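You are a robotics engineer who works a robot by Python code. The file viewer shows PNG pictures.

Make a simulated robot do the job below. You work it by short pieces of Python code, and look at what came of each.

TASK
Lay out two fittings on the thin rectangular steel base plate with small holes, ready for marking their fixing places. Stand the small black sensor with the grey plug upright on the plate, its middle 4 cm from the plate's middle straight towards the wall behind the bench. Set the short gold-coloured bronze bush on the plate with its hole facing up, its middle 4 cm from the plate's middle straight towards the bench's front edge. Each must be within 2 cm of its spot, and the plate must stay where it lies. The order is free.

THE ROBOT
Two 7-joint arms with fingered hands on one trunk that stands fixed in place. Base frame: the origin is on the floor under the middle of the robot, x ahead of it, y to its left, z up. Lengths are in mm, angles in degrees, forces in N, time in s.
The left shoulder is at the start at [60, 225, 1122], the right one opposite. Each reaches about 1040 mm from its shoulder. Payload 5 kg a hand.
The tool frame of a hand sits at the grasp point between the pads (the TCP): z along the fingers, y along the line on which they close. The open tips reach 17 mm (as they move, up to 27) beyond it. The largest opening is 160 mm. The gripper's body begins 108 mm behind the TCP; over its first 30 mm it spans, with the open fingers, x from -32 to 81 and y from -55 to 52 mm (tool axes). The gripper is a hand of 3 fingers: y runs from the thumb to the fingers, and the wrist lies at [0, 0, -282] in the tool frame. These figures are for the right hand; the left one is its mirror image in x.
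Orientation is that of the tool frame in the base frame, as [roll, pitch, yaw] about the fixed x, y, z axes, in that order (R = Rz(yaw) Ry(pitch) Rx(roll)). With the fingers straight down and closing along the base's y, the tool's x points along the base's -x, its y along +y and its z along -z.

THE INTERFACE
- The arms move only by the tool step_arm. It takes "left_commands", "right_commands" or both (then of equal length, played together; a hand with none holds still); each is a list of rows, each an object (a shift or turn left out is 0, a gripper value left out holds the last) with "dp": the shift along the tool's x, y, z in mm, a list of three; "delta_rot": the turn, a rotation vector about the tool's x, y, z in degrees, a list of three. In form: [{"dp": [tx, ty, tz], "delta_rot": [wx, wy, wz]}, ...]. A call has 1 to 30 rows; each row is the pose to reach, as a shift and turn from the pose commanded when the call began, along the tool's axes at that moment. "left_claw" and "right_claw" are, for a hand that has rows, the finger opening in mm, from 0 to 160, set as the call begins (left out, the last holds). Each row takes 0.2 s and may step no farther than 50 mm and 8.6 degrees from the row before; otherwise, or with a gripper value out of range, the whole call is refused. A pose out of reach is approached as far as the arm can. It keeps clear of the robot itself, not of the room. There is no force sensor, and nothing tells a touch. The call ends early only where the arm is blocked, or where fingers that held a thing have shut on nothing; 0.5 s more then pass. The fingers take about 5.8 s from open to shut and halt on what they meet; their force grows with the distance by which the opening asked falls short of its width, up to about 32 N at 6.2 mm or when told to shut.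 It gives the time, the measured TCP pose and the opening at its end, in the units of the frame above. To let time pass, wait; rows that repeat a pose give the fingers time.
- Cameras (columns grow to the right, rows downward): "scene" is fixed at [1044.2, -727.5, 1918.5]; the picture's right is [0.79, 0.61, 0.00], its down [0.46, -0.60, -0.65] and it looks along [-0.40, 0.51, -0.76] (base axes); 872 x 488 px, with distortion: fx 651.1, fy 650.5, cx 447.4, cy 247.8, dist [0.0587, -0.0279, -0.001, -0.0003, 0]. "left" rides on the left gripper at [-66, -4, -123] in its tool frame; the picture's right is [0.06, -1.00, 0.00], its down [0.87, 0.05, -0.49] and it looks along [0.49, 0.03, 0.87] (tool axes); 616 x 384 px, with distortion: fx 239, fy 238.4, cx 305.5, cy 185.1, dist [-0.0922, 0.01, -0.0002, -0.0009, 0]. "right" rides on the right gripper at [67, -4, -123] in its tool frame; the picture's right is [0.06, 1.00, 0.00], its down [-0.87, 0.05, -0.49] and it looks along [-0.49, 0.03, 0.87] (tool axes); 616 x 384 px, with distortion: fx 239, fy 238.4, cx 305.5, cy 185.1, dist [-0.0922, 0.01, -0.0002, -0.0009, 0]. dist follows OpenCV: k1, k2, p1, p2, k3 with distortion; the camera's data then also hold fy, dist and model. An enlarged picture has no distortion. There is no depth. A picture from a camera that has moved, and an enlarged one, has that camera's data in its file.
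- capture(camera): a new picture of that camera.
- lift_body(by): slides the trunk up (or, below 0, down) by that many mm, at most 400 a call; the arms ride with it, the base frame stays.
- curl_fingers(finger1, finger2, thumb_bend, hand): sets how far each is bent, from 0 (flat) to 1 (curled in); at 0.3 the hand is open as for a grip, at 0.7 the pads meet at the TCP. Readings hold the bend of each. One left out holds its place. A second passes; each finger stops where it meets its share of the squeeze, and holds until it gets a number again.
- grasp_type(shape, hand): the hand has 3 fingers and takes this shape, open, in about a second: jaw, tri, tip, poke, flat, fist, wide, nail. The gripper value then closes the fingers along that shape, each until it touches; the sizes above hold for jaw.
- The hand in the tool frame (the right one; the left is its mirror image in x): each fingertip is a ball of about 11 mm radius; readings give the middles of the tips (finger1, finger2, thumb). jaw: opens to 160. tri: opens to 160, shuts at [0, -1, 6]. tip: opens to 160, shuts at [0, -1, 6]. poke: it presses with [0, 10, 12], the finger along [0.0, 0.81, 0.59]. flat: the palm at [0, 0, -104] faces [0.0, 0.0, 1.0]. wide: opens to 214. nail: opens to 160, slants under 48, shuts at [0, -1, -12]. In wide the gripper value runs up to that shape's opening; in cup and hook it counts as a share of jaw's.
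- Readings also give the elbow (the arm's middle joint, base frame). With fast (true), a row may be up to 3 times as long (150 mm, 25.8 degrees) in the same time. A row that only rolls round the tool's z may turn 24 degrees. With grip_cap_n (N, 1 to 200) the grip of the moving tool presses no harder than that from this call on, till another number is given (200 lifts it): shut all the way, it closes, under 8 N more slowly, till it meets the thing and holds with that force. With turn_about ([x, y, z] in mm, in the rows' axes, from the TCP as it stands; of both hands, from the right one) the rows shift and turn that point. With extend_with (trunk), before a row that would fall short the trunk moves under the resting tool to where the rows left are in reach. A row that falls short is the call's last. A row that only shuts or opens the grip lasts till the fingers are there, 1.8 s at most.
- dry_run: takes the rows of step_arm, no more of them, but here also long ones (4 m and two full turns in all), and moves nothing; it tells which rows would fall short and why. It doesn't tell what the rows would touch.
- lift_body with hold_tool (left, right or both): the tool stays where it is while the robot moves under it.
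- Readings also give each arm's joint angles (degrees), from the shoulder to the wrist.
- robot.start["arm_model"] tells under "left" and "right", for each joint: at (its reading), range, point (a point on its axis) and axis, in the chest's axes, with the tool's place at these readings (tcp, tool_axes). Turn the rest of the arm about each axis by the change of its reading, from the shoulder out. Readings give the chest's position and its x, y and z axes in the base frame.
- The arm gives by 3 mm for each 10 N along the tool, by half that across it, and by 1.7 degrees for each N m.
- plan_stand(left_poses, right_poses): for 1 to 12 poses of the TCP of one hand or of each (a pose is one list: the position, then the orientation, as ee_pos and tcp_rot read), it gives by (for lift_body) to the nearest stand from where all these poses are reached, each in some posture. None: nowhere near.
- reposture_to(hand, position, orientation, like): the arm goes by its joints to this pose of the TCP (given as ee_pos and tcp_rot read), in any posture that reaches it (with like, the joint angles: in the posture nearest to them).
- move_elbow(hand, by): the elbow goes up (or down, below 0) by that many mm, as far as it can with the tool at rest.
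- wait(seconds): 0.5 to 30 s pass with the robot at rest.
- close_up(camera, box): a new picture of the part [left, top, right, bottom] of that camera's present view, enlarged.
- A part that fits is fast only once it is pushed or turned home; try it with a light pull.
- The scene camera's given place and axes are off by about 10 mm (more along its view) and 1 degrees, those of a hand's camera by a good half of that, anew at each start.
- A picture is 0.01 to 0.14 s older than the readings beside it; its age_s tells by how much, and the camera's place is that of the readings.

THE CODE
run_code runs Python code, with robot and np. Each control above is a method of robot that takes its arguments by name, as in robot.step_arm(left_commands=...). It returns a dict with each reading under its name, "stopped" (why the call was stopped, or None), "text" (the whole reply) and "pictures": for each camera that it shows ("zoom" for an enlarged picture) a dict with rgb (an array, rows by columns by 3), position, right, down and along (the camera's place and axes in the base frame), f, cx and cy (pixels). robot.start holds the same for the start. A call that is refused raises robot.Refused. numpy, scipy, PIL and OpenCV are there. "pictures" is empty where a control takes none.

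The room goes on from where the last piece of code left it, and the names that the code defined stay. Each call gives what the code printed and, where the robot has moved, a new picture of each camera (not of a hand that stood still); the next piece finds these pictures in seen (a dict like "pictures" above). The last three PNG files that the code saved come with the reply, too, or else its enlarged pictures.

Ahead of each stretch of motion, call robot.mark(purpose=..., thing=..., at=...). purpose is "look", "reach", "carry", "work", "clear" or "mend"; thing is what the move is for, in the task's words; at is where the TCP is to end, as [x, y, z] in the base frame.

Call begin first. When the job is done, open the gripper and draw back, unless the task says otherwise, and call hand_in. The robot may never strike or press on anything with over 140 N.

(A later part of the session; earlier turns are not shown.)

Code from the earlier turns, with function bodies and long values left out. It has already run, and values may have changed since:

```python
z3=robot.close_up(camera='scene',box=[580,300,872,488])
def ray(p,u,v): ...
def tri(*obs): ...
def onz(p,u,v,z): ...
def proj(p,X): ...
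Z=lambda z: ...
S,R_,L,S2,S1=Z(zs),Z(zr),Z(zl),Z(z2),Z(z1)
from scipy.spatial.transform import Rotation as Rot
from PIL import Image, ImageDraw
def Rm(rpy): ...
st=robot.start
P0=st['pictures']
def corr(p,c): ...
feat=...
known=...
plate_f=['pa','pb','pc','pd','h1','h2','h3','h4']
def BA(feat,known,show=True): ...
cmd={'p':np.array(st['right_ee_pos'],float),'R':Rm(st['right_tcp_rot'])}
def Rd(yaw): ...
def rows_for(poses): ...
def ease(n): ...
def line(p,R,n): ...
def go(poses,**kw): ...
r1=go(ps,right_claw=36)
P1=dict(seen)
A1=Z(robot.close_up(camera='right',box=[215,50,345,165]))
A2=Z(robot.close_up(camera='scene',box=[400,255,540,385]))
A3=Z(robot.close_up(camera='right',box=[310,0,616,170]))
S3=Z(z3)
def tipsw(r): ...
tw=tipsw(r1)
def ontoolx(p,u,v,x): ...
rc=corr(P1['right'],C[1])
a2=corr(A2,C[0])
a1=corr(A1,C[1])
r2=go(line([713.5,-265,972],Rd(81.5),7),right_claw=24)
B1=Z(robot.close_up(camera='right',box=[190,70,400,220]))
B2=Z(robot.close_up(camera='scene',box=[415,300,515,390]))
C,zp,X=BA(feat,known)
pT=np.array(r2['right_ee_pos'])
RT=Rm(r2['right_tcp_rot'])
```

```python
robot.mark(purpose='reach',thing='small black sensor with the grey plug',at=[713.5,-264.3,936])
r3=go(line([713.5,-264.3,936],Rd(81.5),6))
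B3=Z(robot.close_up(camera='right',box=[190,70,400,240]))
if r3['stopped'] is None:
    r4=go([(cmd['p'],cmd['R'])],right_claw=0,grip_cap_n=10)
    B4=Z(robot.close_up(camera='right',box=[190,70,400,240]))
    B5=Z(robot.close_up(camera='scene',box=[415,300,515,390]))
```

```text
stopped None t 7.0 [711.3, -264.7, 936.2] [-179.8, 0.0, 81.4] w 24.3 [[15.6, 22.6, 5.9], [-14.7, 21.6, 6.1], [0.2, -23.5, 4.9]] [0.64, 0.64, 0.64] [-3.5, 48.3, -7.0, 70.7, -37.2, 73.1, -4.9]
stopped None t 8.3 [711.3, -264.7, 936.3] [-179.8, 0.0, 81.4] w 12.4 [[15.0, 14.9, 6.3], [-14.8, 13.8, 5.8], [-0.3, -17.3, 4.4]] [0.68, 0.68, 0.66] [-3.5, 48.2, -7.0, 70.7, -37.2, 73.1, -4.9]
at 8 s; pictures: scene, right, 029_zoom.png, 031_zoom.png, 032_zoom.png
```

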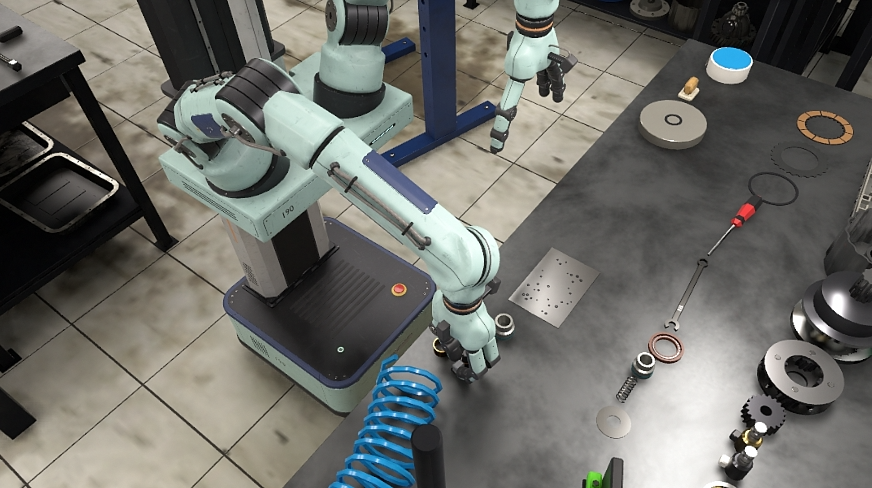

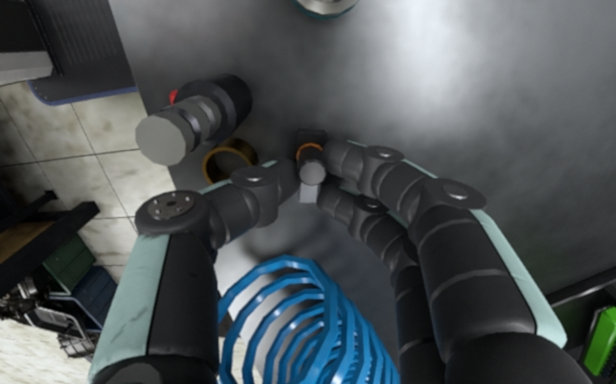

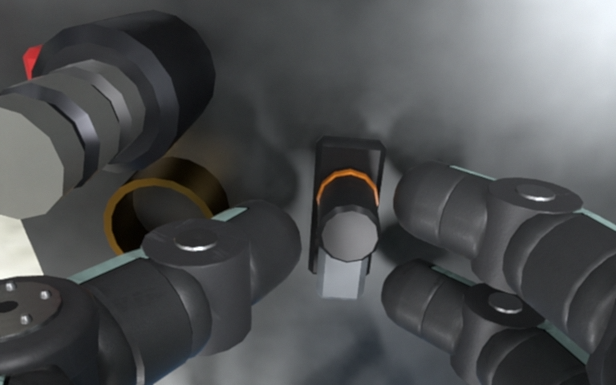

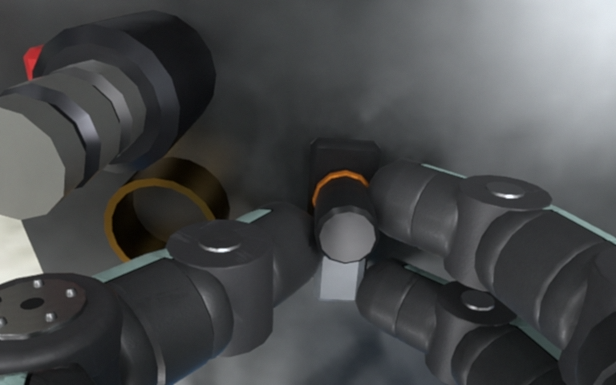

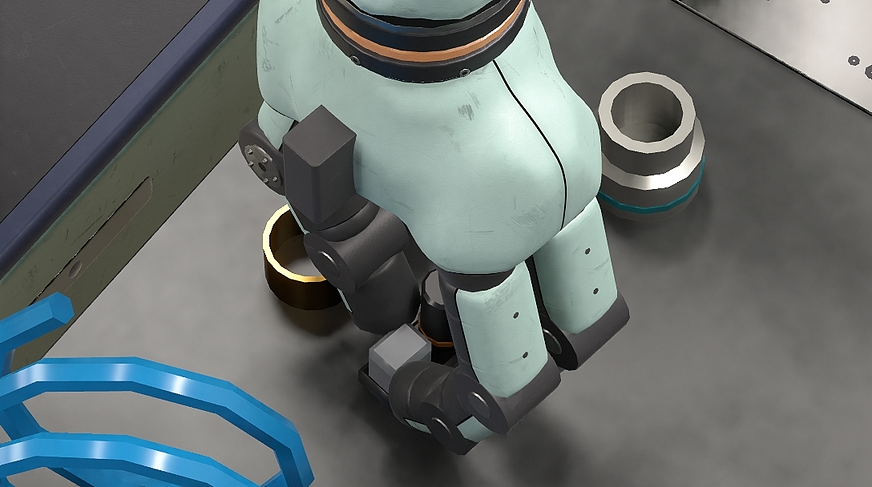

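```python
pc=np.mean([X[n] for n in('pa','pb','pc','pd')],0);print('plate centre',pc)
def Rt(yaw,tilt,az=0):
    # tilt>0: wrist leans back towards the robot (against azimuth az)
    ax=np.array([np.sin(np.radians(az)),-np.cos(np.radians(az)),0])
    return Rot.from_rotvec(ax*np.radians(tilt)).as_matrix()@Rd(yaw)
def rpy(R): return [float(a) for a in Rot.from_matrix(R).as_euler('xyz',degrees=True)]
print(Rt(90,3)@[0,0,-282])
for yaw,tilt in((90,0),(90,2),(100,2),(100,3),(100,4)):
    for z in(938,965):
        P=[791,-19,z];R=Rt(yaw,tilt,yaw-90)
        print(yaw,tilt,z,robot.dry_run(right_commands=rows_for([(P,R)]))['text'].split('\n')[0],'|',robot.plan_stand(right_poses=[P+rpy(R)])['text'])
m=st['arm_model']['right'];pt=np.array(m['point']);print(np.linalg.norm(pt[3]-pt[1]),np.linalg.norm(pt[5]-pt[3]))
b3=corr(B3,C[1]);b4=corr(B4,C[1]);b5=corr(B5,C[0])
print(onz(b3,349,234,947.3),onz(b4,347,236,947.3),onz(b3,350,138,917.5),onz(b4,345,140,917.5))
```

```text
plate centre [751.11520708 -17.65620162 913.91167698]
[-1.47587397e+01  6.95183673e-30  2.81613529e+02]
90 0 938 right hand would fall short: row 1 (row 1: the arm is stretched; short by 9.0 mm and 0.0 degrees; the last pose is in reach with the trunk moved by 50.0 mm; with extend_with the robot looks for a place from which the rows are in reach) | by: None
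90 0 965 right hand would fall short: row 1 (row 1: the arm is stretched; short by 16.0 mm and 1.0 degrees; no clear posture reaches the last pose from here; it does with the tool turned by [11.0, -11.0, 0.0] degrees about the base axes; with extend_with the robot looks for a place from which the rows are in reach) | by: None
90 2 938 every row is in reach | by: None
90 2 965 every row is in reach | by: None
100 2 938 every row is in reach | by: None
100 2 965 every row is in reach | by: None
100 3 938 every row is in reach | by: None
100 3 965 every row is in reach | by: None
100 4 938 every row is in reach | by: None
100 4 965 every row is in reach | by: None
403.5470108921636 355.4245911582371
[ 713.1 -254.6  947.3] [ 712.6 -255.2  947.3] [ 715.3 -239.8  917.5] [ 713.8 -240.3  917.5]
at 8 s; pictures: scene
```

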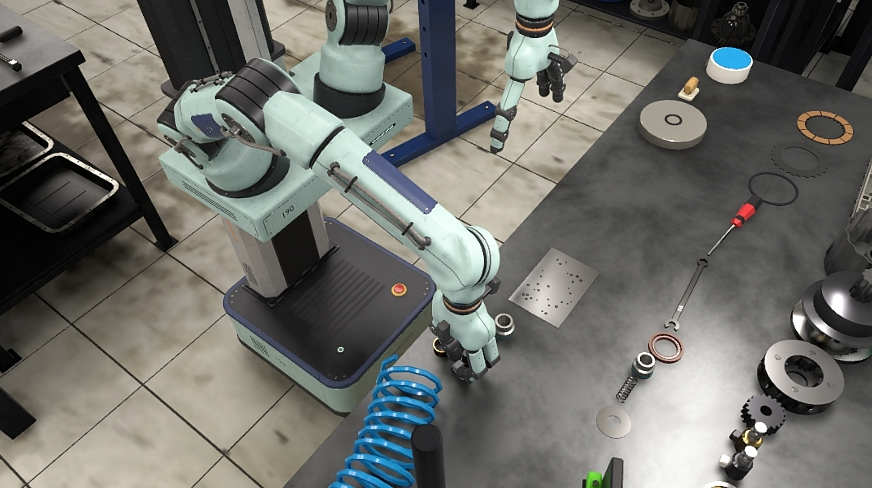

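```python
robot.mark(purpose='carry',thing='small black sensor with the grey plug',at=[712,-264.5,1006])
r5=robot.lift_body(by=70)
print(r5['text'])
cmd['p']=cmd['p']+[0,0,r5['chest position'][2]-r4['chest position'][2]]
B6=Z(robot.close_up(camera='right',box=[190,70,400,240]))
B7=Z(robot.close_up(camera='scene',box=[415,300,515,390]))
```

```text
clock: 9.8
left_ee_pos: [578.2, 115.8, 1223.0]
left_tcp_rot: [-180.0, -0.1, 180.0]
left_grip_width: 159.9
left_shape: jaw
left_bend: [0.3, 0.3, 0.3]
left_fingertips: [[-15.3, 91.3, 6.4], [15.3, 91.7, 6.7], [-0.8, -91.9, 4.9]]
left_joint angles: [-25.2, 26.5, -4.8, 83.9, -44.7, 92.8, 87.9]
left_elbow: [253.9, 259.6, 1543.9]
right_ee_pos: [713.3, -263.4, 1006.7]
right_tcp_rot: [-179.8, 0.0, 81.4]
right_grip_width: 12.4
right_shape: jaw
right_bend: [0.68, 0.68, 0.66]
right_fingertips: [[15.0, 14.9, 6.3], [-14.8, 13.8, 5.8], [-0.3, -17.3, 4.4]]
right_joint angles: [-3.0, 48.2, -6.1, 70.7, -38.0, 73.2, -4.4]
right_elbow: [384.2, -296.1, 1420.8]
trunk travel left (down, up): [-580.0, 10.0]
chest position: [0.1, -0.6, 1191.6]
chest axes: [[1.0, 0.0, -0.0002], [0.0, 1.0, 0.0], [0.0002, 0.0, 1.0]]
at 10 s; pictures: scene, right, left, 056_zoom.png, 057_zoom.png
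```

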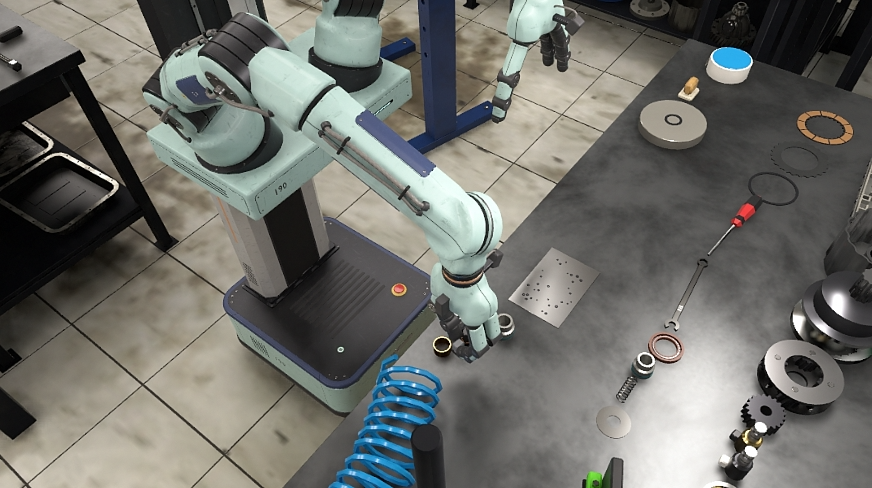

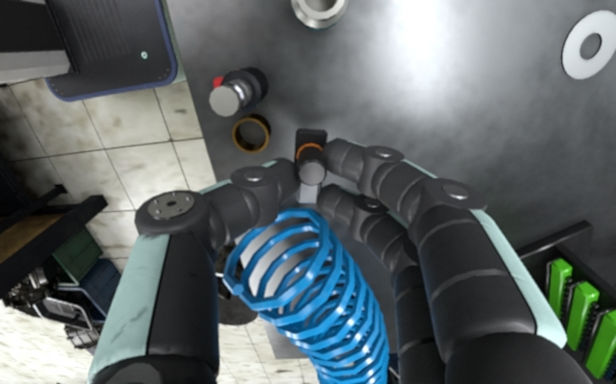

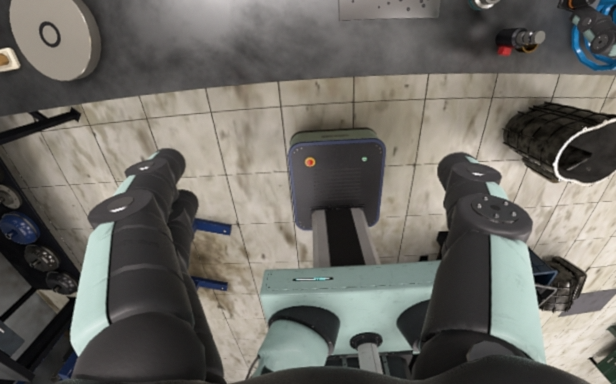

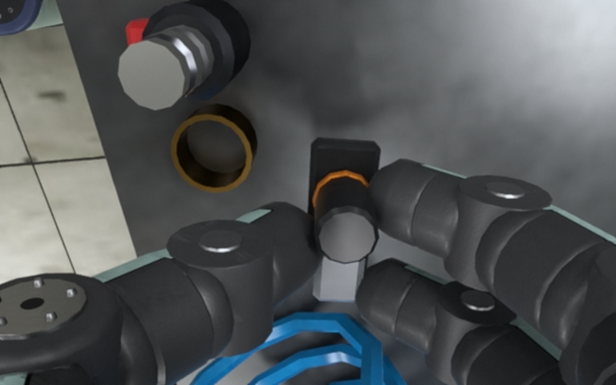

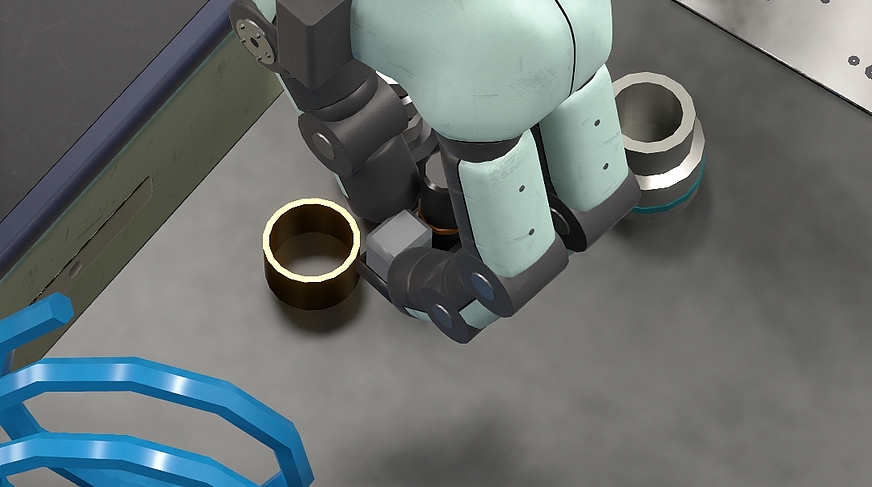

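```python
def bez(ctrl,R,n,rs=None):
    P=[cmd['p']]+[np.array(c,float) for c in ctrl]
    from math import comb
    k=len(P)-1;t=np.linspace(0,1,400)
    c=sum(comb(k,i)*((1-t)**(k-i)*t**i)[:,None]*P[i] for i in range(k+1))
    L_=np.r_[0,np.cumsum(np.linalg.norm(np.diff(c,axis=0),axis=1))];L_/=L_[-1]
    rv=Rot.from_matrix(cmd['R'].T@R).as_rotvec()
    return [(np.array([np.interp(s,L_,c[:,j]) for j in range(3)]),cmd['R']@Rot.from_rotvec(rv*(s if rs is None else rs(s))).as_matrix()) for s in ease(n)]
ps=bez([[745,-170,1010],[785,-30,1010],[791,-19.5,956]],Rt(90,2.5),14)
print([p.round() for p,_ in ps])
d=robot.dry_run(right_commands=rows_for(ps))['text'];print(d)
if d.startswith('every row'):
    robot.mark(purpose='carry',thing='small black sensor with the grey plug',at=[791,-19.5,956])
    r6=go(ps)
    D1=Z(robot.close_up(camera='right',box=[190,70,400,240]))
    D2=Z(robot.close_up(camera='right',box=[120,0,420,260]))
    D3=Z(robot.close_up(camera='scene',box=[500,235,630,345]))
```

```text
[array([ 715., -261., 1006.]), array([ 718., -251., 1007.]), array([ 723., -236., 1007.]), array([ 729., -215., 1007.]), array([ 737., -191., 1007.]), array([ 746., -163., 1007.]), array([ 755., -134., 1005.]), array([ 764., -105., 1002.]), array([772., -78., 997.]), array([779., -54., 989.]), array([785., -36., 979.]), array([789., -25., 968.]), array([791., -20., 959.]), array([791., -20., 956.])]
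every row is in reach
right fingertips at the last pose, as now bent (base frame): [[805.0, -4.0, 951.0], [804.0, -34.0, 951.0], [772.0, -19.0, 951.0]]
stopped None t 13.0 [790.2, -18.1, 956.1] [177.5, -0.2, 89.7] w 12.4 [[15.0, 14.9, 6.3], [-14.8, 13.8, 5.8], [0.0, -16.9, 4.5]] [0.68, 0.68, 0.66] [-17.7, 77.7, -5.6, 30.9, -41.1, 89.7, -6.1]
at 13 s; pictures: scene, right, 061_zoom.png, 062_zoom.png, 063_zoom.png
```

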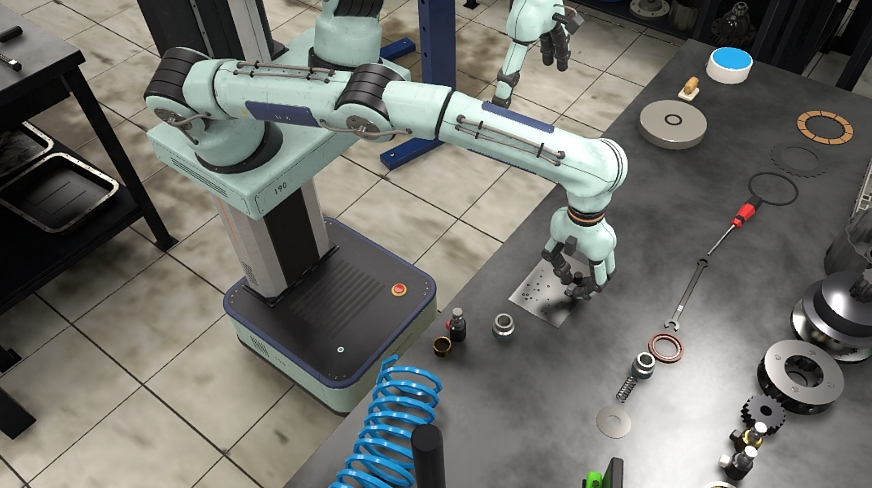

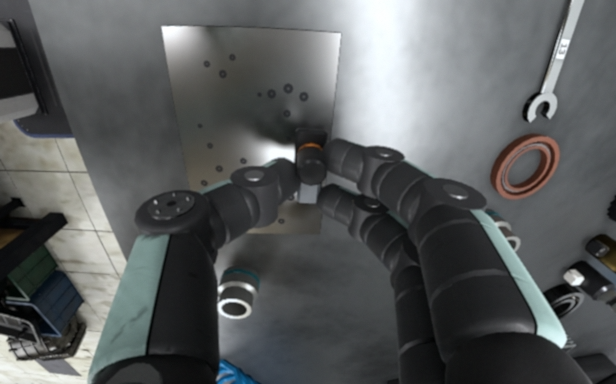

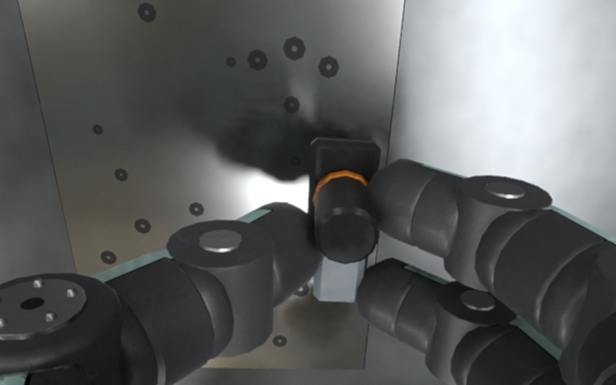

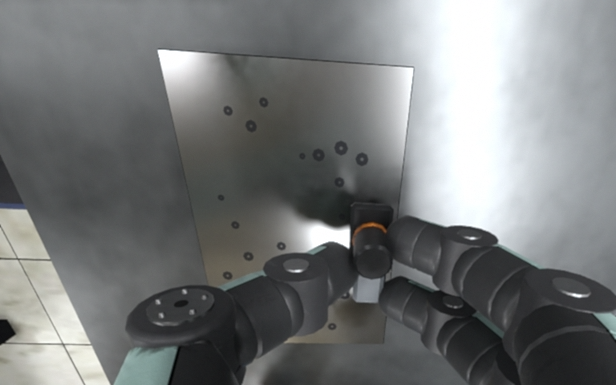

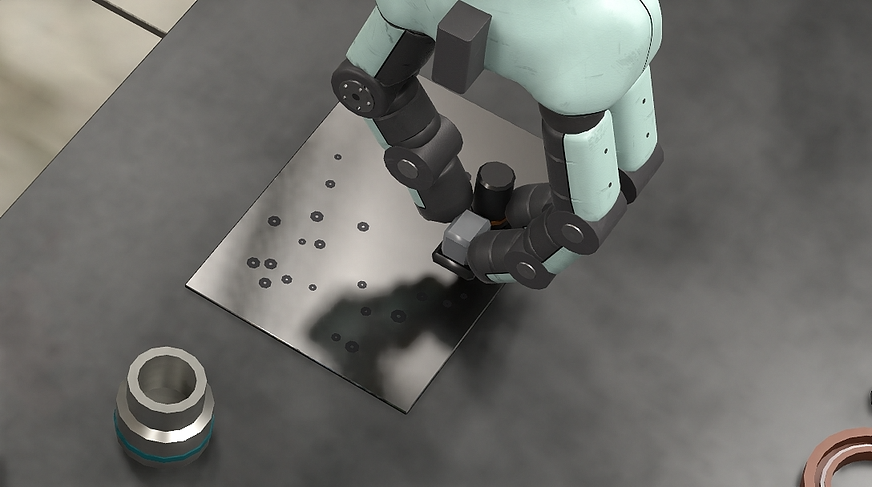

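```python
feat['pa'].append(('r',D2,157,49));feat['pd'].append(('r',D2,414,67));feat['pc'].append(('r',D2,384.5,344));feat['h2'].append(('r',D2,228,110.5))
feat['held']=[('s',D3,496,177),('r',D1,348,237)]
C,zp,X=BA(feat,known)
pc=np.mean([X[n] for n in('pa','pb','pc','pd')],0);print('plate centre',pc)
d1=corr(D1,C[1]);d3=corr(D3,C[0])
print('base end +y',onz(d1,345,139,937.5),'base end -y',onz(d3,450,265,937.5),'plug',tri((d1,336,279),(d3,468,227)))
```

```text
cost 17.108724401272262 max 1.9915955788369677
[[  5.44  -1.67 -10.72  -0.63  -0.42   1.19]
 [ -3.09  -0.75  -1.3   -0.14  -0.13   0.25]
 [ -4.22   0.58  -5.99   0.23  -0.64  -0.04]]
zp 911.8741720993735 1.7845029869307798
pa [696.   64.3 911.9] [0.9 1.  1.8]
pb [696.4 -96.6 911.9] [0.8 1.1 1.8]
pc [805.8 -95.7 911.9] [0.7 1.1 1.8]
pd [805.7  64.  911.9] [0.8 1.1 1.8]
h1 [722.9 -75.1 911.9] [0.8 1.1 1.8]
h2 [721.9  42.6 911.9] [0.8 1.  1.8]
h3 [741.2 -24.4 911.9] [0.8 1.1 1.8]
h4 [708.5 -44.7 911.9] [0.8 1.1 1.8]
valve [ 666.3 -216.9  988.3] [0.7 0.9 1.9]
sens [ 713.8 -254.   945.7] [0.6 0.8 2. ]
plug [ 710.5 -273.8  932.3] [0.6 0.8 2. ]
bush [ 660.9 -256.8  926.9] [0.7 0.8 2.1]
estop [168.9 136.4 267.7] [5.2 3.9 8.5]
green [ 170.2 -133.9  263.4] [4.4 2.6 6.9]
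f1 [ -0.8 680.7   0. ] [5.1 5.  1. ]
f2 [-403.  683.    0.] [6.6 5.4 1. ]
bolt [-430.5  787.4   40.6] [20.6 16.7 24.2]
fit [ 728.  -160.5  945.5] [0.7 1.1 2.2]
wash [ 971.3 -199.5  911.9] [0.9 1.1 1.8]
held [788.9  -6.9 965.4] [0.7 1.  1.7]
plate centre [750.96421404 -16.00163275 911.87583   ]
base end +y [788.9   9.5 937.5] base end -y [789.1 -38.  937.5] plug (array([788.4, -26.9, 952. ]), [0.7, 0.7])
at 13 s; pictures: none, as the robot has not moved
```

```python
robot.mark(purpose='carry',thing='small black sensor with the grey plug',at=[792,-20,937.5])
r7=go(line([792,-20,937.5],Rt(90,2.5),5))
E1=Z(robot.close_up(camera='right',box=[190,70,400,240]))
E2=Z(robot.close_up(camera='scene',box=[500,235,630,345]))
```

```text
stopped None t 14.5 [790.8, -19.8, 938.6] [177.7, -0.2, 89.8] w 12.5 [[15.0, 14.9, 6.3], [-14.8, 13.8, 5.8], [0.0, -16.9, 4.5]] [0.68, 0.68, 0.66] [-17.0, 78.8, -5.4, 31.5, -40.6, 87.4, -5.2]
at 15 s; pictures: scene, right, 066_zoom.png, 067_zoom.png
```

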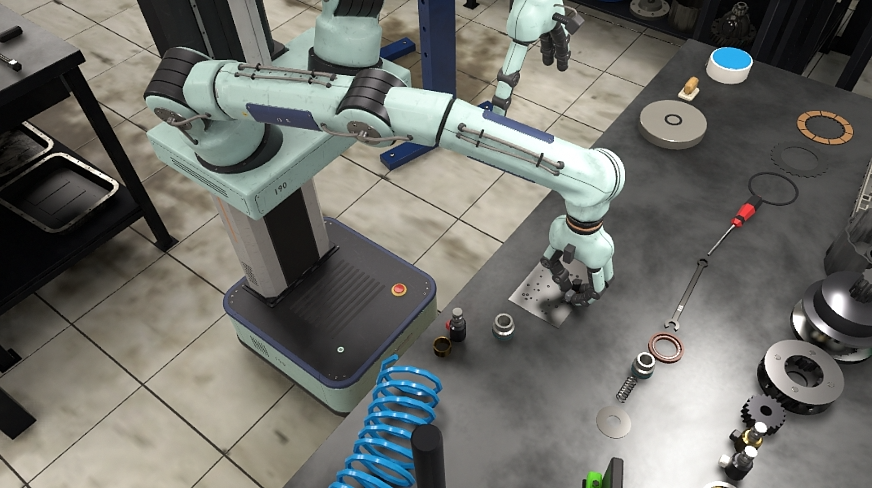

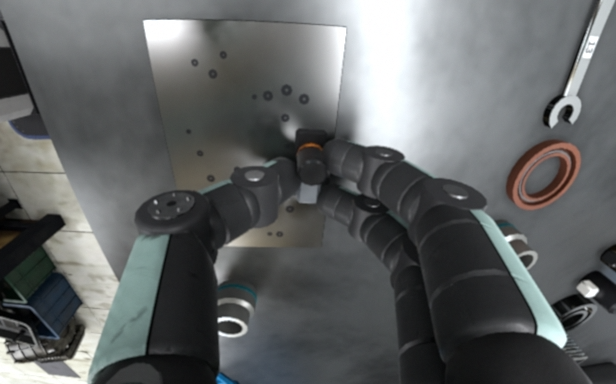

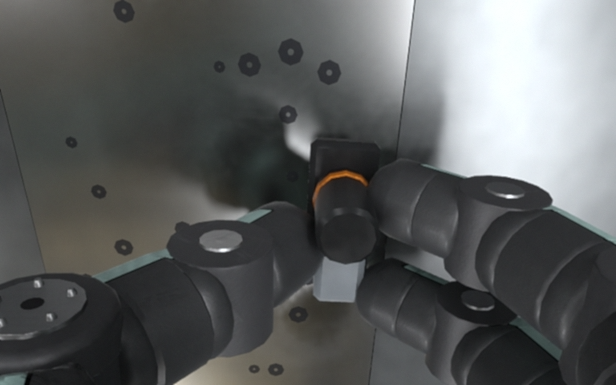

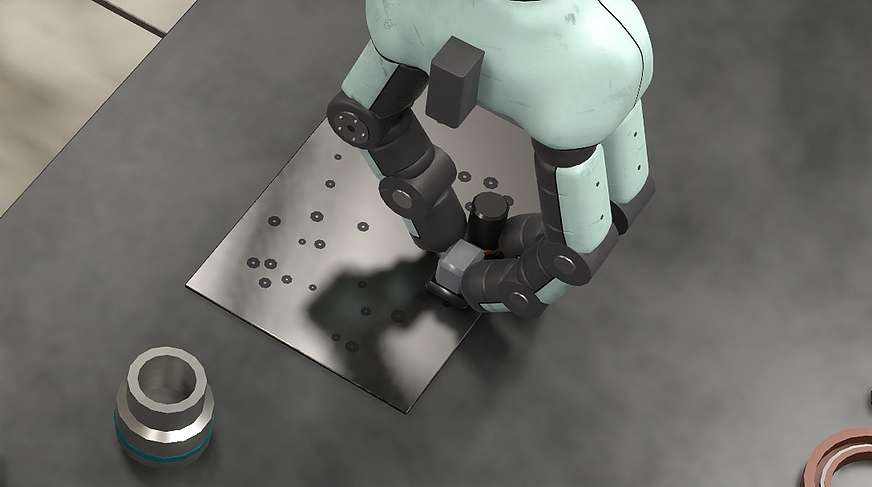

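```python
robot.mark(purpose='clear',thing='small black sensor with the grey plug',at=[790,-20,985])
r8=go([(cmd['p']+[0,0,-0.4],cmd['R'])],right_claw=44)
E3=Z(robot.close_up(camera='scene',box=[500,235,630,345]))
def hand_pts(w):
    c=w/2+10.7;out=[]
    for x,sg in((0,-1),(15,1),(-15,1)):
        k=np.array([[x,sg*c,5.7],[x,sg*(c+13),-22],[x,sg*(c+31),-56],[x,sg*45,-110]])
        for a,b in zip(k[:-1],k[1:]):
            out+=[a+(b-a)*s for s in np.linspace(0,1,6)]
    return np.array(out)
obst={'valve stem':(666.3,-216.9,10,988.3),'valve body':(666.3,-216.9,16,958),'fit':(728,-160.5,22,946),'sensor':(789.5,-8.6,8,948)}
def clear(ps,w,r=13):
    H=hand_pts(w);o={}
    for n,(x,y,rad,top) in obst.items():
        m=1e9
        for p,R in ps:
            W=p+H@R.T
            m=min(m,(np.hypot(np.maximum(np.hypot(W[:,0]-x,W[:,1]-y)-rad,0),np.maximum(W[:,2]-top,0))-r).min())
        o[n]=round(m,1)
    return o
ps=bez([[792,-20,1030],[790,-20,1060],[720,-200,1050],[659,-275,1090],[659,-257,1030],[659,-257,960]],Rd(74),22)
print([p.round().tolist() for p,_ in ps]);print(clear(ps,44))
d=robot.dry_run(right_commands=rows_for(ps))['text'];print(d)
```

```text
stopped None t 16.1 [790.9, -19.6, 938.3] [177.6, -0.2, 89.9] w 44.3 [[15.4, 31.9, 6.6], [-14.5, 31.7, 5.8], [0.2, -34.2, 4.3]] [0.59, 0.59, 0.59] [-17.0, 78.8, -5.4, 31.5, -40.6, 87.4, -5.1]
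[[792.0, -20.0, 939.0], [792.0, -20.0, 945.0], [792.0, -20.0, 956.0], [792.0, -21.0, 970.0], [790.0, -24.0, 987.0], [787.0, -32.0, 1006.0], [780.0, -47.0, 1023.0], [770.0, -68.0, 1035.0], [759.0, -92.0, 1043.0], [747.0, -117.0, 1049.0], [733.0, -143.0, 1053.0], [720.0, -169.0, 1055.0], [705.0, -194.0, 1055.0], [691.0, -218.0, 1053.0], [678.0, -238.0, 1045.0], [667.0, -252.0, 1030.0], [661.0, -257.0, 1010.0], [660.0, -258.0, 993.0], [659.0, -257.0, 979.0], [659.0, -257.0, 968.0], [659.0, -257.0, 962.0], [659.0, -257.0, 960.0]]
{'valve stem': np.float64(21.7), 'valve body': np.float64(15.7), 'fit': np.float64(62.5), 'sensor': np.float64(11.0)}
every row is in reach
right fingertips at the last pose, as now bent (base frame): [[693.0, -251.0, 953.0], [684.0, -280.0, 954.0], [625.0, -247.0, 957.0]]
at 16 s; pictures: scene, right, 070_zoom.png
```

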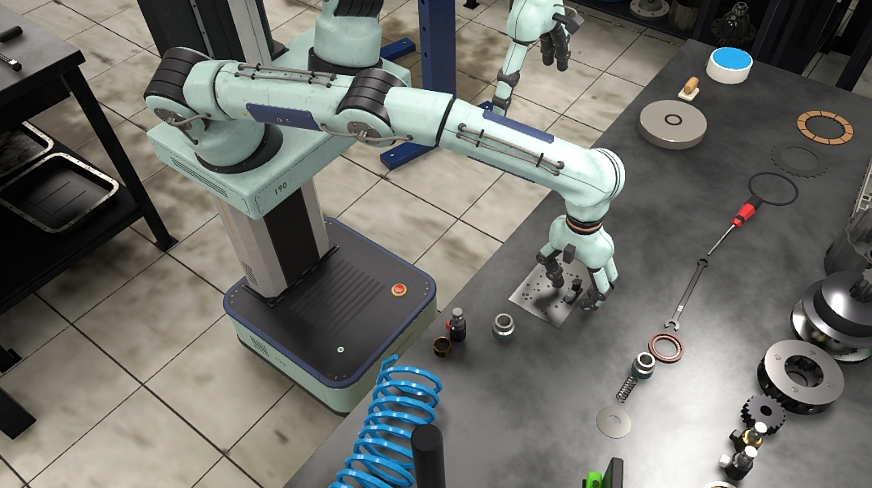

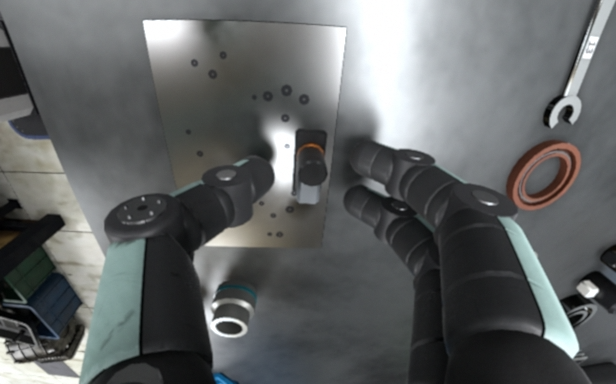

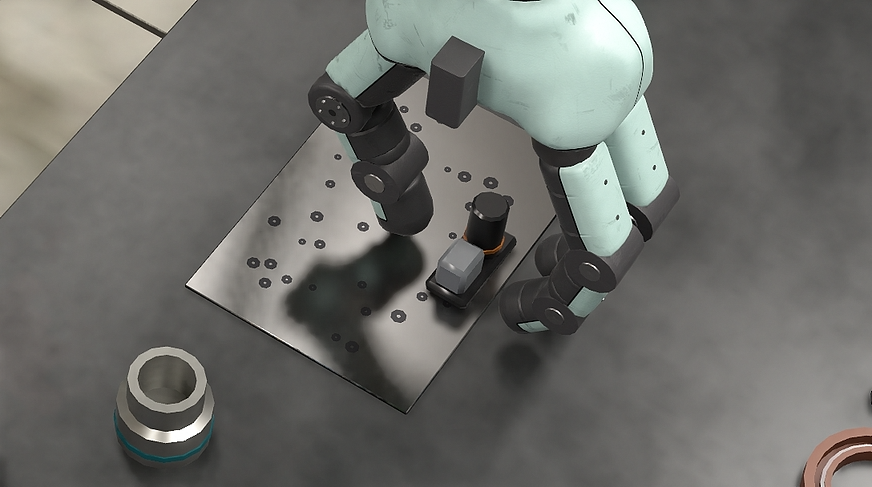

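```python
print('hose end',tri((corr(S,C[0]),68,327),(corr(R_,C[1]),135,228)))
robot.mark(purpose='reach',thing='short gold-coloured bronze bush',at=[659,-257,960])
ps=bez([[792,-20,1030],[790,-20,1060],[720,-200,1050],[659,-275,1090],[659,-257,1030],[659,-257,960]],Rd(74),20)
r9=go(ps)
F1=Z(robot.close_up(camera='right',box=[200,50,420,230]))
F2=Z(robot.close_up(camera='scene',box=[400,295,510,390]))
F3=Z(robot.close_up(camera='scene',box=[500,235,630,345]))
```

```text
hose end (array([ 645.9, -356.8, 1006.4]), [0.5, 0.5])
stopped None t 20.4 [657.7, -257.4, 959.1] [-179.8, 0.0, 74.1] w 44.4 [[15.4, 31.9, 6.6], [-14.5, 31.7, 5.8], [0.2, -34.2, 4.3]] [0.59, 0.59, 0.59] [-4.3, 44.4, -8.6, 87.2, -34.1, 58.2, 10.8]
at 20 s; pictures: scene, right, 074_zoom.png, 075_zoom.png, 076_zoom.png
```

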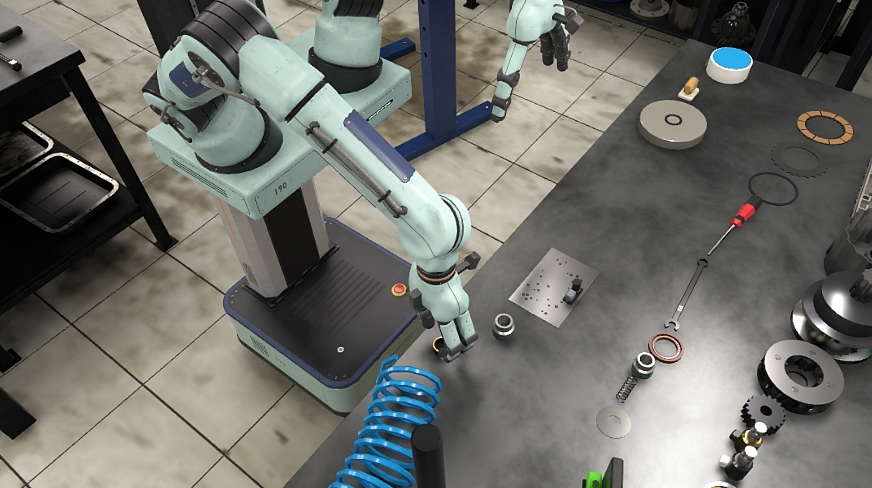

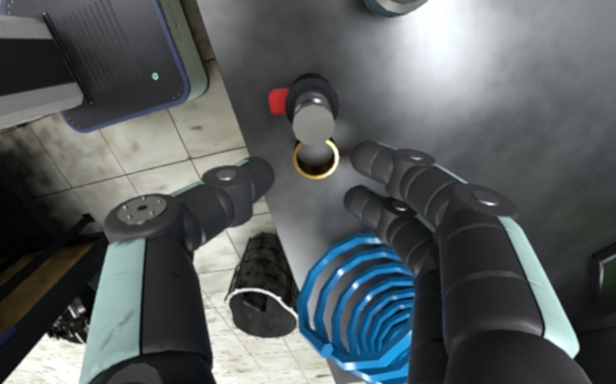

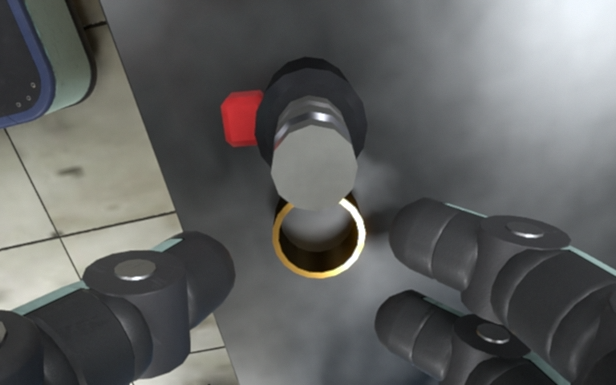

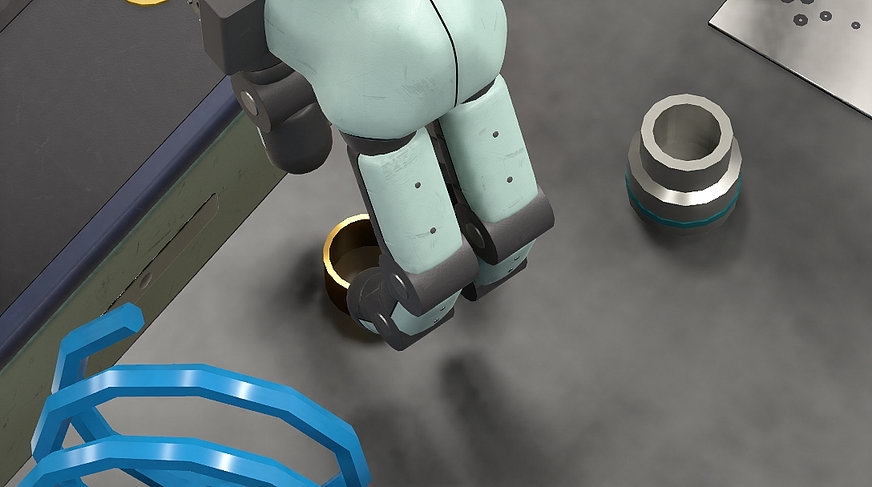

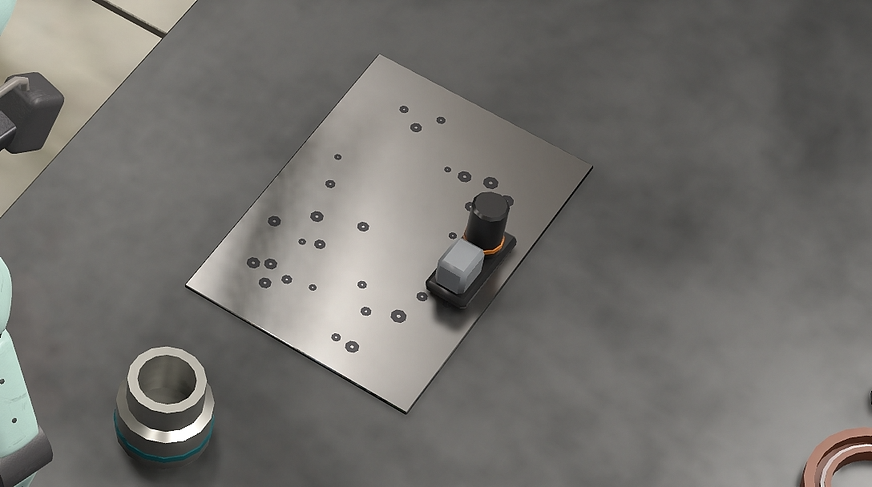

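```python
feat['bush'].append(('r',F1,319,234));feat['valve'].append(('r',F1,314,166))
feat['placed']=[('s',F3,490,207),('r',E1,348,237)]
C,zp,X=BA(feat,known,show=False)
pT=np.array(r9['right_ee_pos']);RT=Rm(r9['right_tcp_rot'])
print(zp)
for n in('bush','valve','placed','sens'): print(n,X[n].round(1),(RT.T@(X[n]-pT)).round(1))
# bush height: lowest point of its outline in the first scene view
s=corr(S,C[0]);b=X['bush']
for zz in(908,910,912,914,b[2]):
    pts=np.array([proj(s,[b[0]+16.8*np.cos(a),b[1]+16.8*np.sin(a),zz]) for a in np.linspace(0,6.28,60)]);print(zz,pts.min(0).round(),pts.max(0).round())
print(clear([(np.array([659,-256.5,z]),Rd(74)) for z in range(928,960,4)],44))
```

```text
913.3026736588978
bush [ 662.1 -257.3  928.8] [ 1.3  4.3 30.2]
valve [ 667.3 -217.7  989.6] [ 40.9  -1.7 -30.5]
placed [790.9 -10.1 949.1] [274.3  60.4   9.8]
sens [ 714.5 -254.8  947.3] [18.1 54.  11.6]
908 [282. 244.] [389. 336.]
910 [281. 240.] [389. 333.]
912 [281. 237.] [388. 330.]
914 [281. 234.] [388. 327.]
928.8471970588001 [279. 208.] [388. 302.]
{'valve stem': np.float64(21.4), 'valve body': np.float64(15.4), 'fit': np.float64(61.3), 'sensor': np.float64(238.5)}
at 20 s; pictures: none, as the robot has not moved
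```

```python
robot.mark(purpose='reach',thing='short gold-coloured bronze bush',at=[660.5,-256.5,930.3])
r10=go(line([660.5,-256.5,930.3],Rd(74),6))
if r10['stopped'] is None:
    r11=go([(cmd['p'],cmd['R'])],right_claw=0,grip_cap_n=10)
    G1=Z(robot.close_up(camera='right',box=[200,70,420,250]))
    G2=Z(robot.close_up(camera='scene',box=[400,295,510,390]))
    G3=Z(robot.close_up(camera='left',box=[470,0,600,90]))
```

```text
stopped None t 22.0 [658.8, -256.2, 931.3] [-179.8, -0.1, 74.1] w 44.4 [[15.4, 31.9, 6.6], [-14.5, 31.7, 5.8], [0.2, -34.2, 4.3]] [0.59, 0.59, 0.59] [-3.4, 47.1, -8.7, 87.2, -33.5, 54.8, 12.1]
stopped None t 23.7 [658.7, -256.2, 931.3] [-179.8, -0.1, 74.1] w 23.2 [[14.8, 19.9, 5.7], [-14.7, 20.7, 5.6], [-0.2, -22.3, 3.8]] [0.65, 0.65, 0.64] [-3.4, 47.0, -8.7, 87.2, -33.5, 54.8, 12.2]
at 24 s; pictures: scene, right, 080_zoom.png, 081_zoom.png, 082_zoom.png
```

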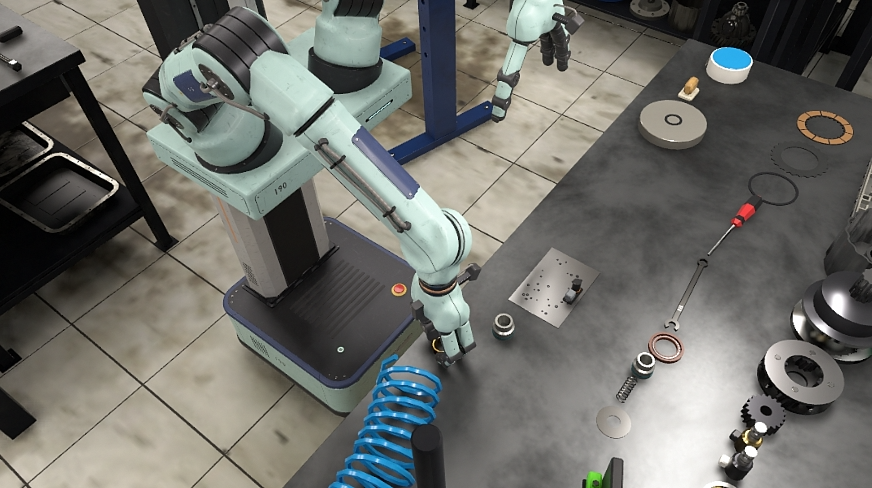

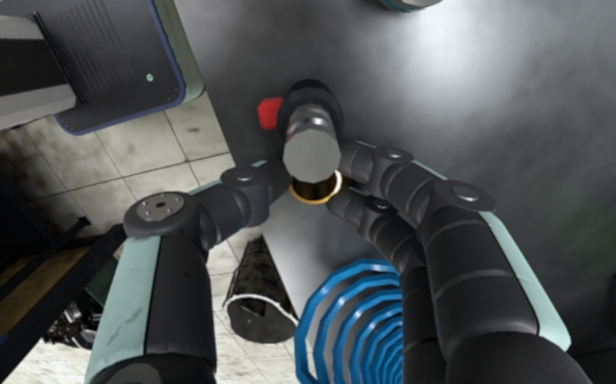

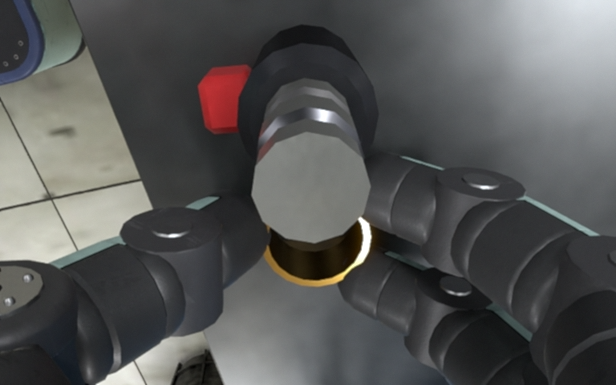

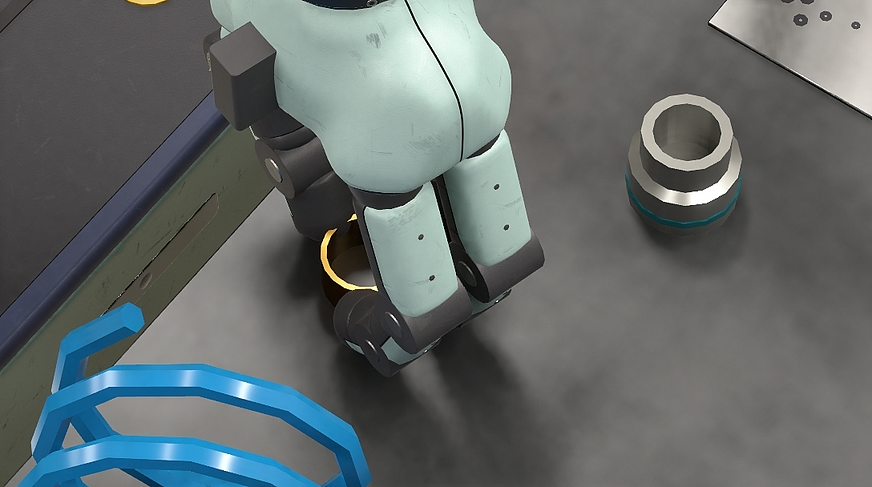

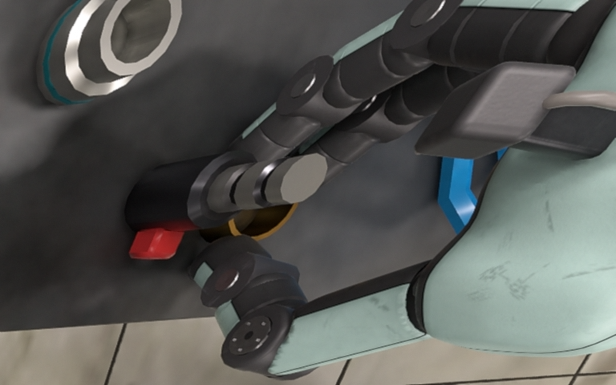

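```python
print(onz(corr(G1,C[1]),318,236,928.8))
robot.mark(purpose='carry',thing='short gold-coloured bronze bush',at=[660.5,-259,950])
r12=go(line([660.5,-259,950],Rd(74),4))
H1=Z(robot.close_up(camera='right',box=[200,70,420,250]))
H2=Z(robot.close_up(camera='scene',box=[400,295,510,390]))
H3=Z(robot.close_up(camera='left',box=[470,0,600,90]))
```

```text
[ 662.  -259.5  928.8]
stopped None t 25.0 [658.4, -258.6, 950.0] [-179.8, -0.1, 74.1] w 22.3 [[15.3, 19.9, 7.1], [-14.7, 20.7, 5.6], [-0.2, -22.3, 3.8]] [0.65, 0.65, 0.64] [-3.9, 45.3, -8.7, 87.1, -33.8, 57.0, 11.0]
at 25 s; pictures: scene, right, 085_zoom.png, 086_zoom.png, 087_zoom.png
```

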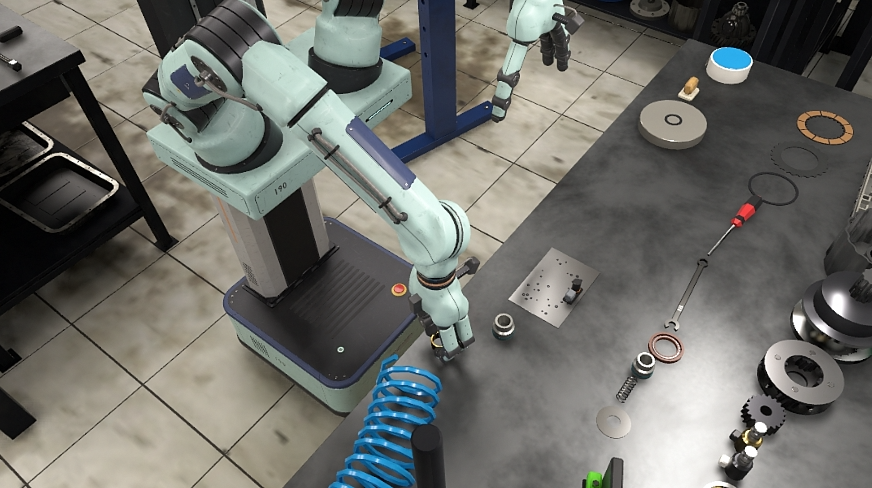

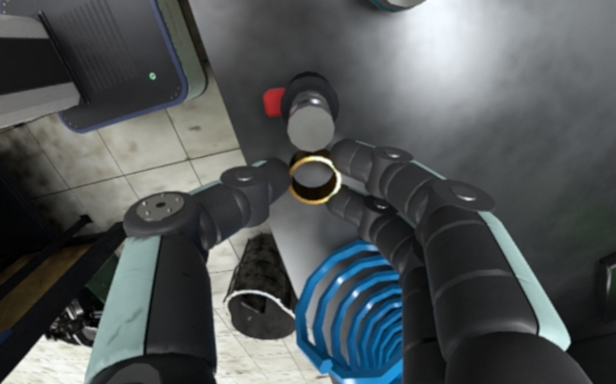

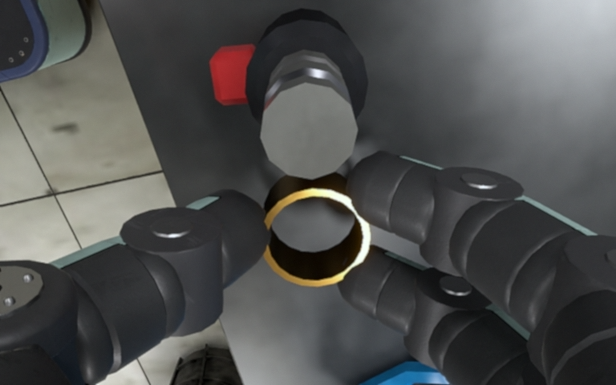

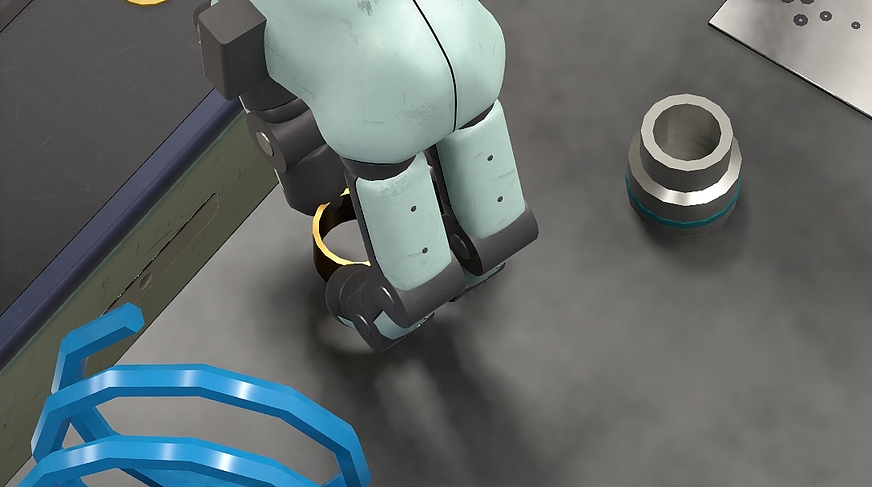

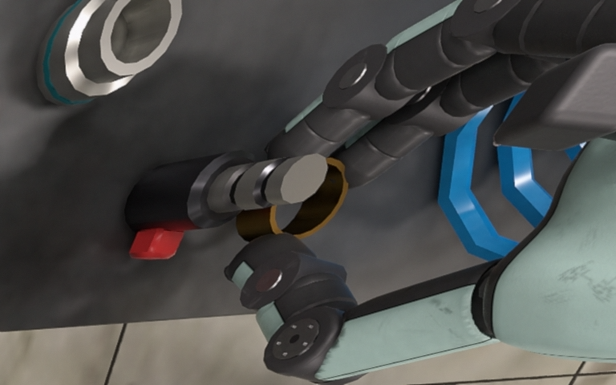

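```python
pc=np.mean([X[n] for n in('pa','pb','pc','pd')],0);print(pc)
print(r7['right_elbow'],r12['right_elbow'])
Rb=Rd(88);off=Rb@np.array([-2.3,4.1,0])
T=np.array([pc[0]-40+1.5,pc[1],952])-off;print(T)
ps=bez([[660,-262,1040],[660,-275,1090],[690,-170,1060],[T[0],T[1]-25,1020],[T[0],T[1],1000],T],Rb,20)
print([p.round().tolist() for p,_ in ps]);print(clear(ps,22))
print('bush-valve',min(np.hypot(max(np.hypot(p[0]+1.5-667,p[1]-3+217.5)-17-10,0),max(p[2]-20-990,0)) for p,_ in ps))
LH=np.array(r12['left_ee_pos'])+hand_pts(160)[[0,5,17]]@Rm(r12['left_tcp_rot']).T
sh=np.array([60,-225,1191.6]);m=[]
for p,R in ps:
    w=p+R@[0,0,-282];D=np.linalg.norm(w-sh);u=(w-sh)/D;a=(403.5**2-355.4**2+D*D)/(2*D);h=np.sqrt(403.5**2-a*a)
    n=np.array([0,0,1.])-u*u[2];n/=np.linalg.norm(n);e=sh+u*a+n*h
    seg=e+(w-e)*np.linspace(0,1,60)[:,None];m.append(round(np.linalg.norm(seg-LH[0],axis=1).min()))
print(m,e)
print(robot.dry_run(right_commands=rows_for(ps+[(T-[0,0,20],Rb)]))['text'])
z=robot.close_up(camera='scene',box=[280,60,500,290])
```

```text
[751.82945637 -16.91289556 913.29976444]
[446.2, -131.1, 1270.7] [371.3, -299.2, 1437.1]
[709.31222282 -14.47120872 952.        ]
[[660.0, -259.0, 952.0], [660.0, -259.0, 959.0], [660.0, -260.0, 970.0], [661.0, -260.0, 986.0], [661.0, -260.0, 1005.0], [663.0, -255.0, 1026.0], [667.0, -239.0, 1045.0], [674.0, -214.0, 1052.0], [680.0, -186.0, 1051.0], [686.0, -158.0, 1047.0], [692.0, -130.0, 1040.0], [697.0, -104.0, 1032.0], [701.0, -79.0, 1022.0], [704.0, -56.0, 1011.0], [707.0, -38.0, 999.0], [708.0, -24.0, 985.0], [709.0, -17.0, 972.0], [709.0, -15.0, 961.0], [709.0, -14.0, 954.0], [709.0, -14.0, 952.0]]
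{'valve stem': np.float64(15.8), 'valve body': np.float64(9.8), 'fit': np.float64(64.5), 'sensor': np.float64(32.2)}
bush-valve 17.860624588024145
[290, 291, 294, 297, 302, 304, 298, 281, 260, 238, 215, 194, 173, 154, 137, 123, 111, 104, 101, 100] [ 400.31790674 -114.65752524 1378.20254718]
every row is in reach
right fingertips at the last pose, as now bent (base frame): [[729.0, 0.0, 925.0], [728.0, -30.0, 926.0], [685.0, -13.0, 928.0]]
at 25 s; pictures: scene, 090_zoom.png
```

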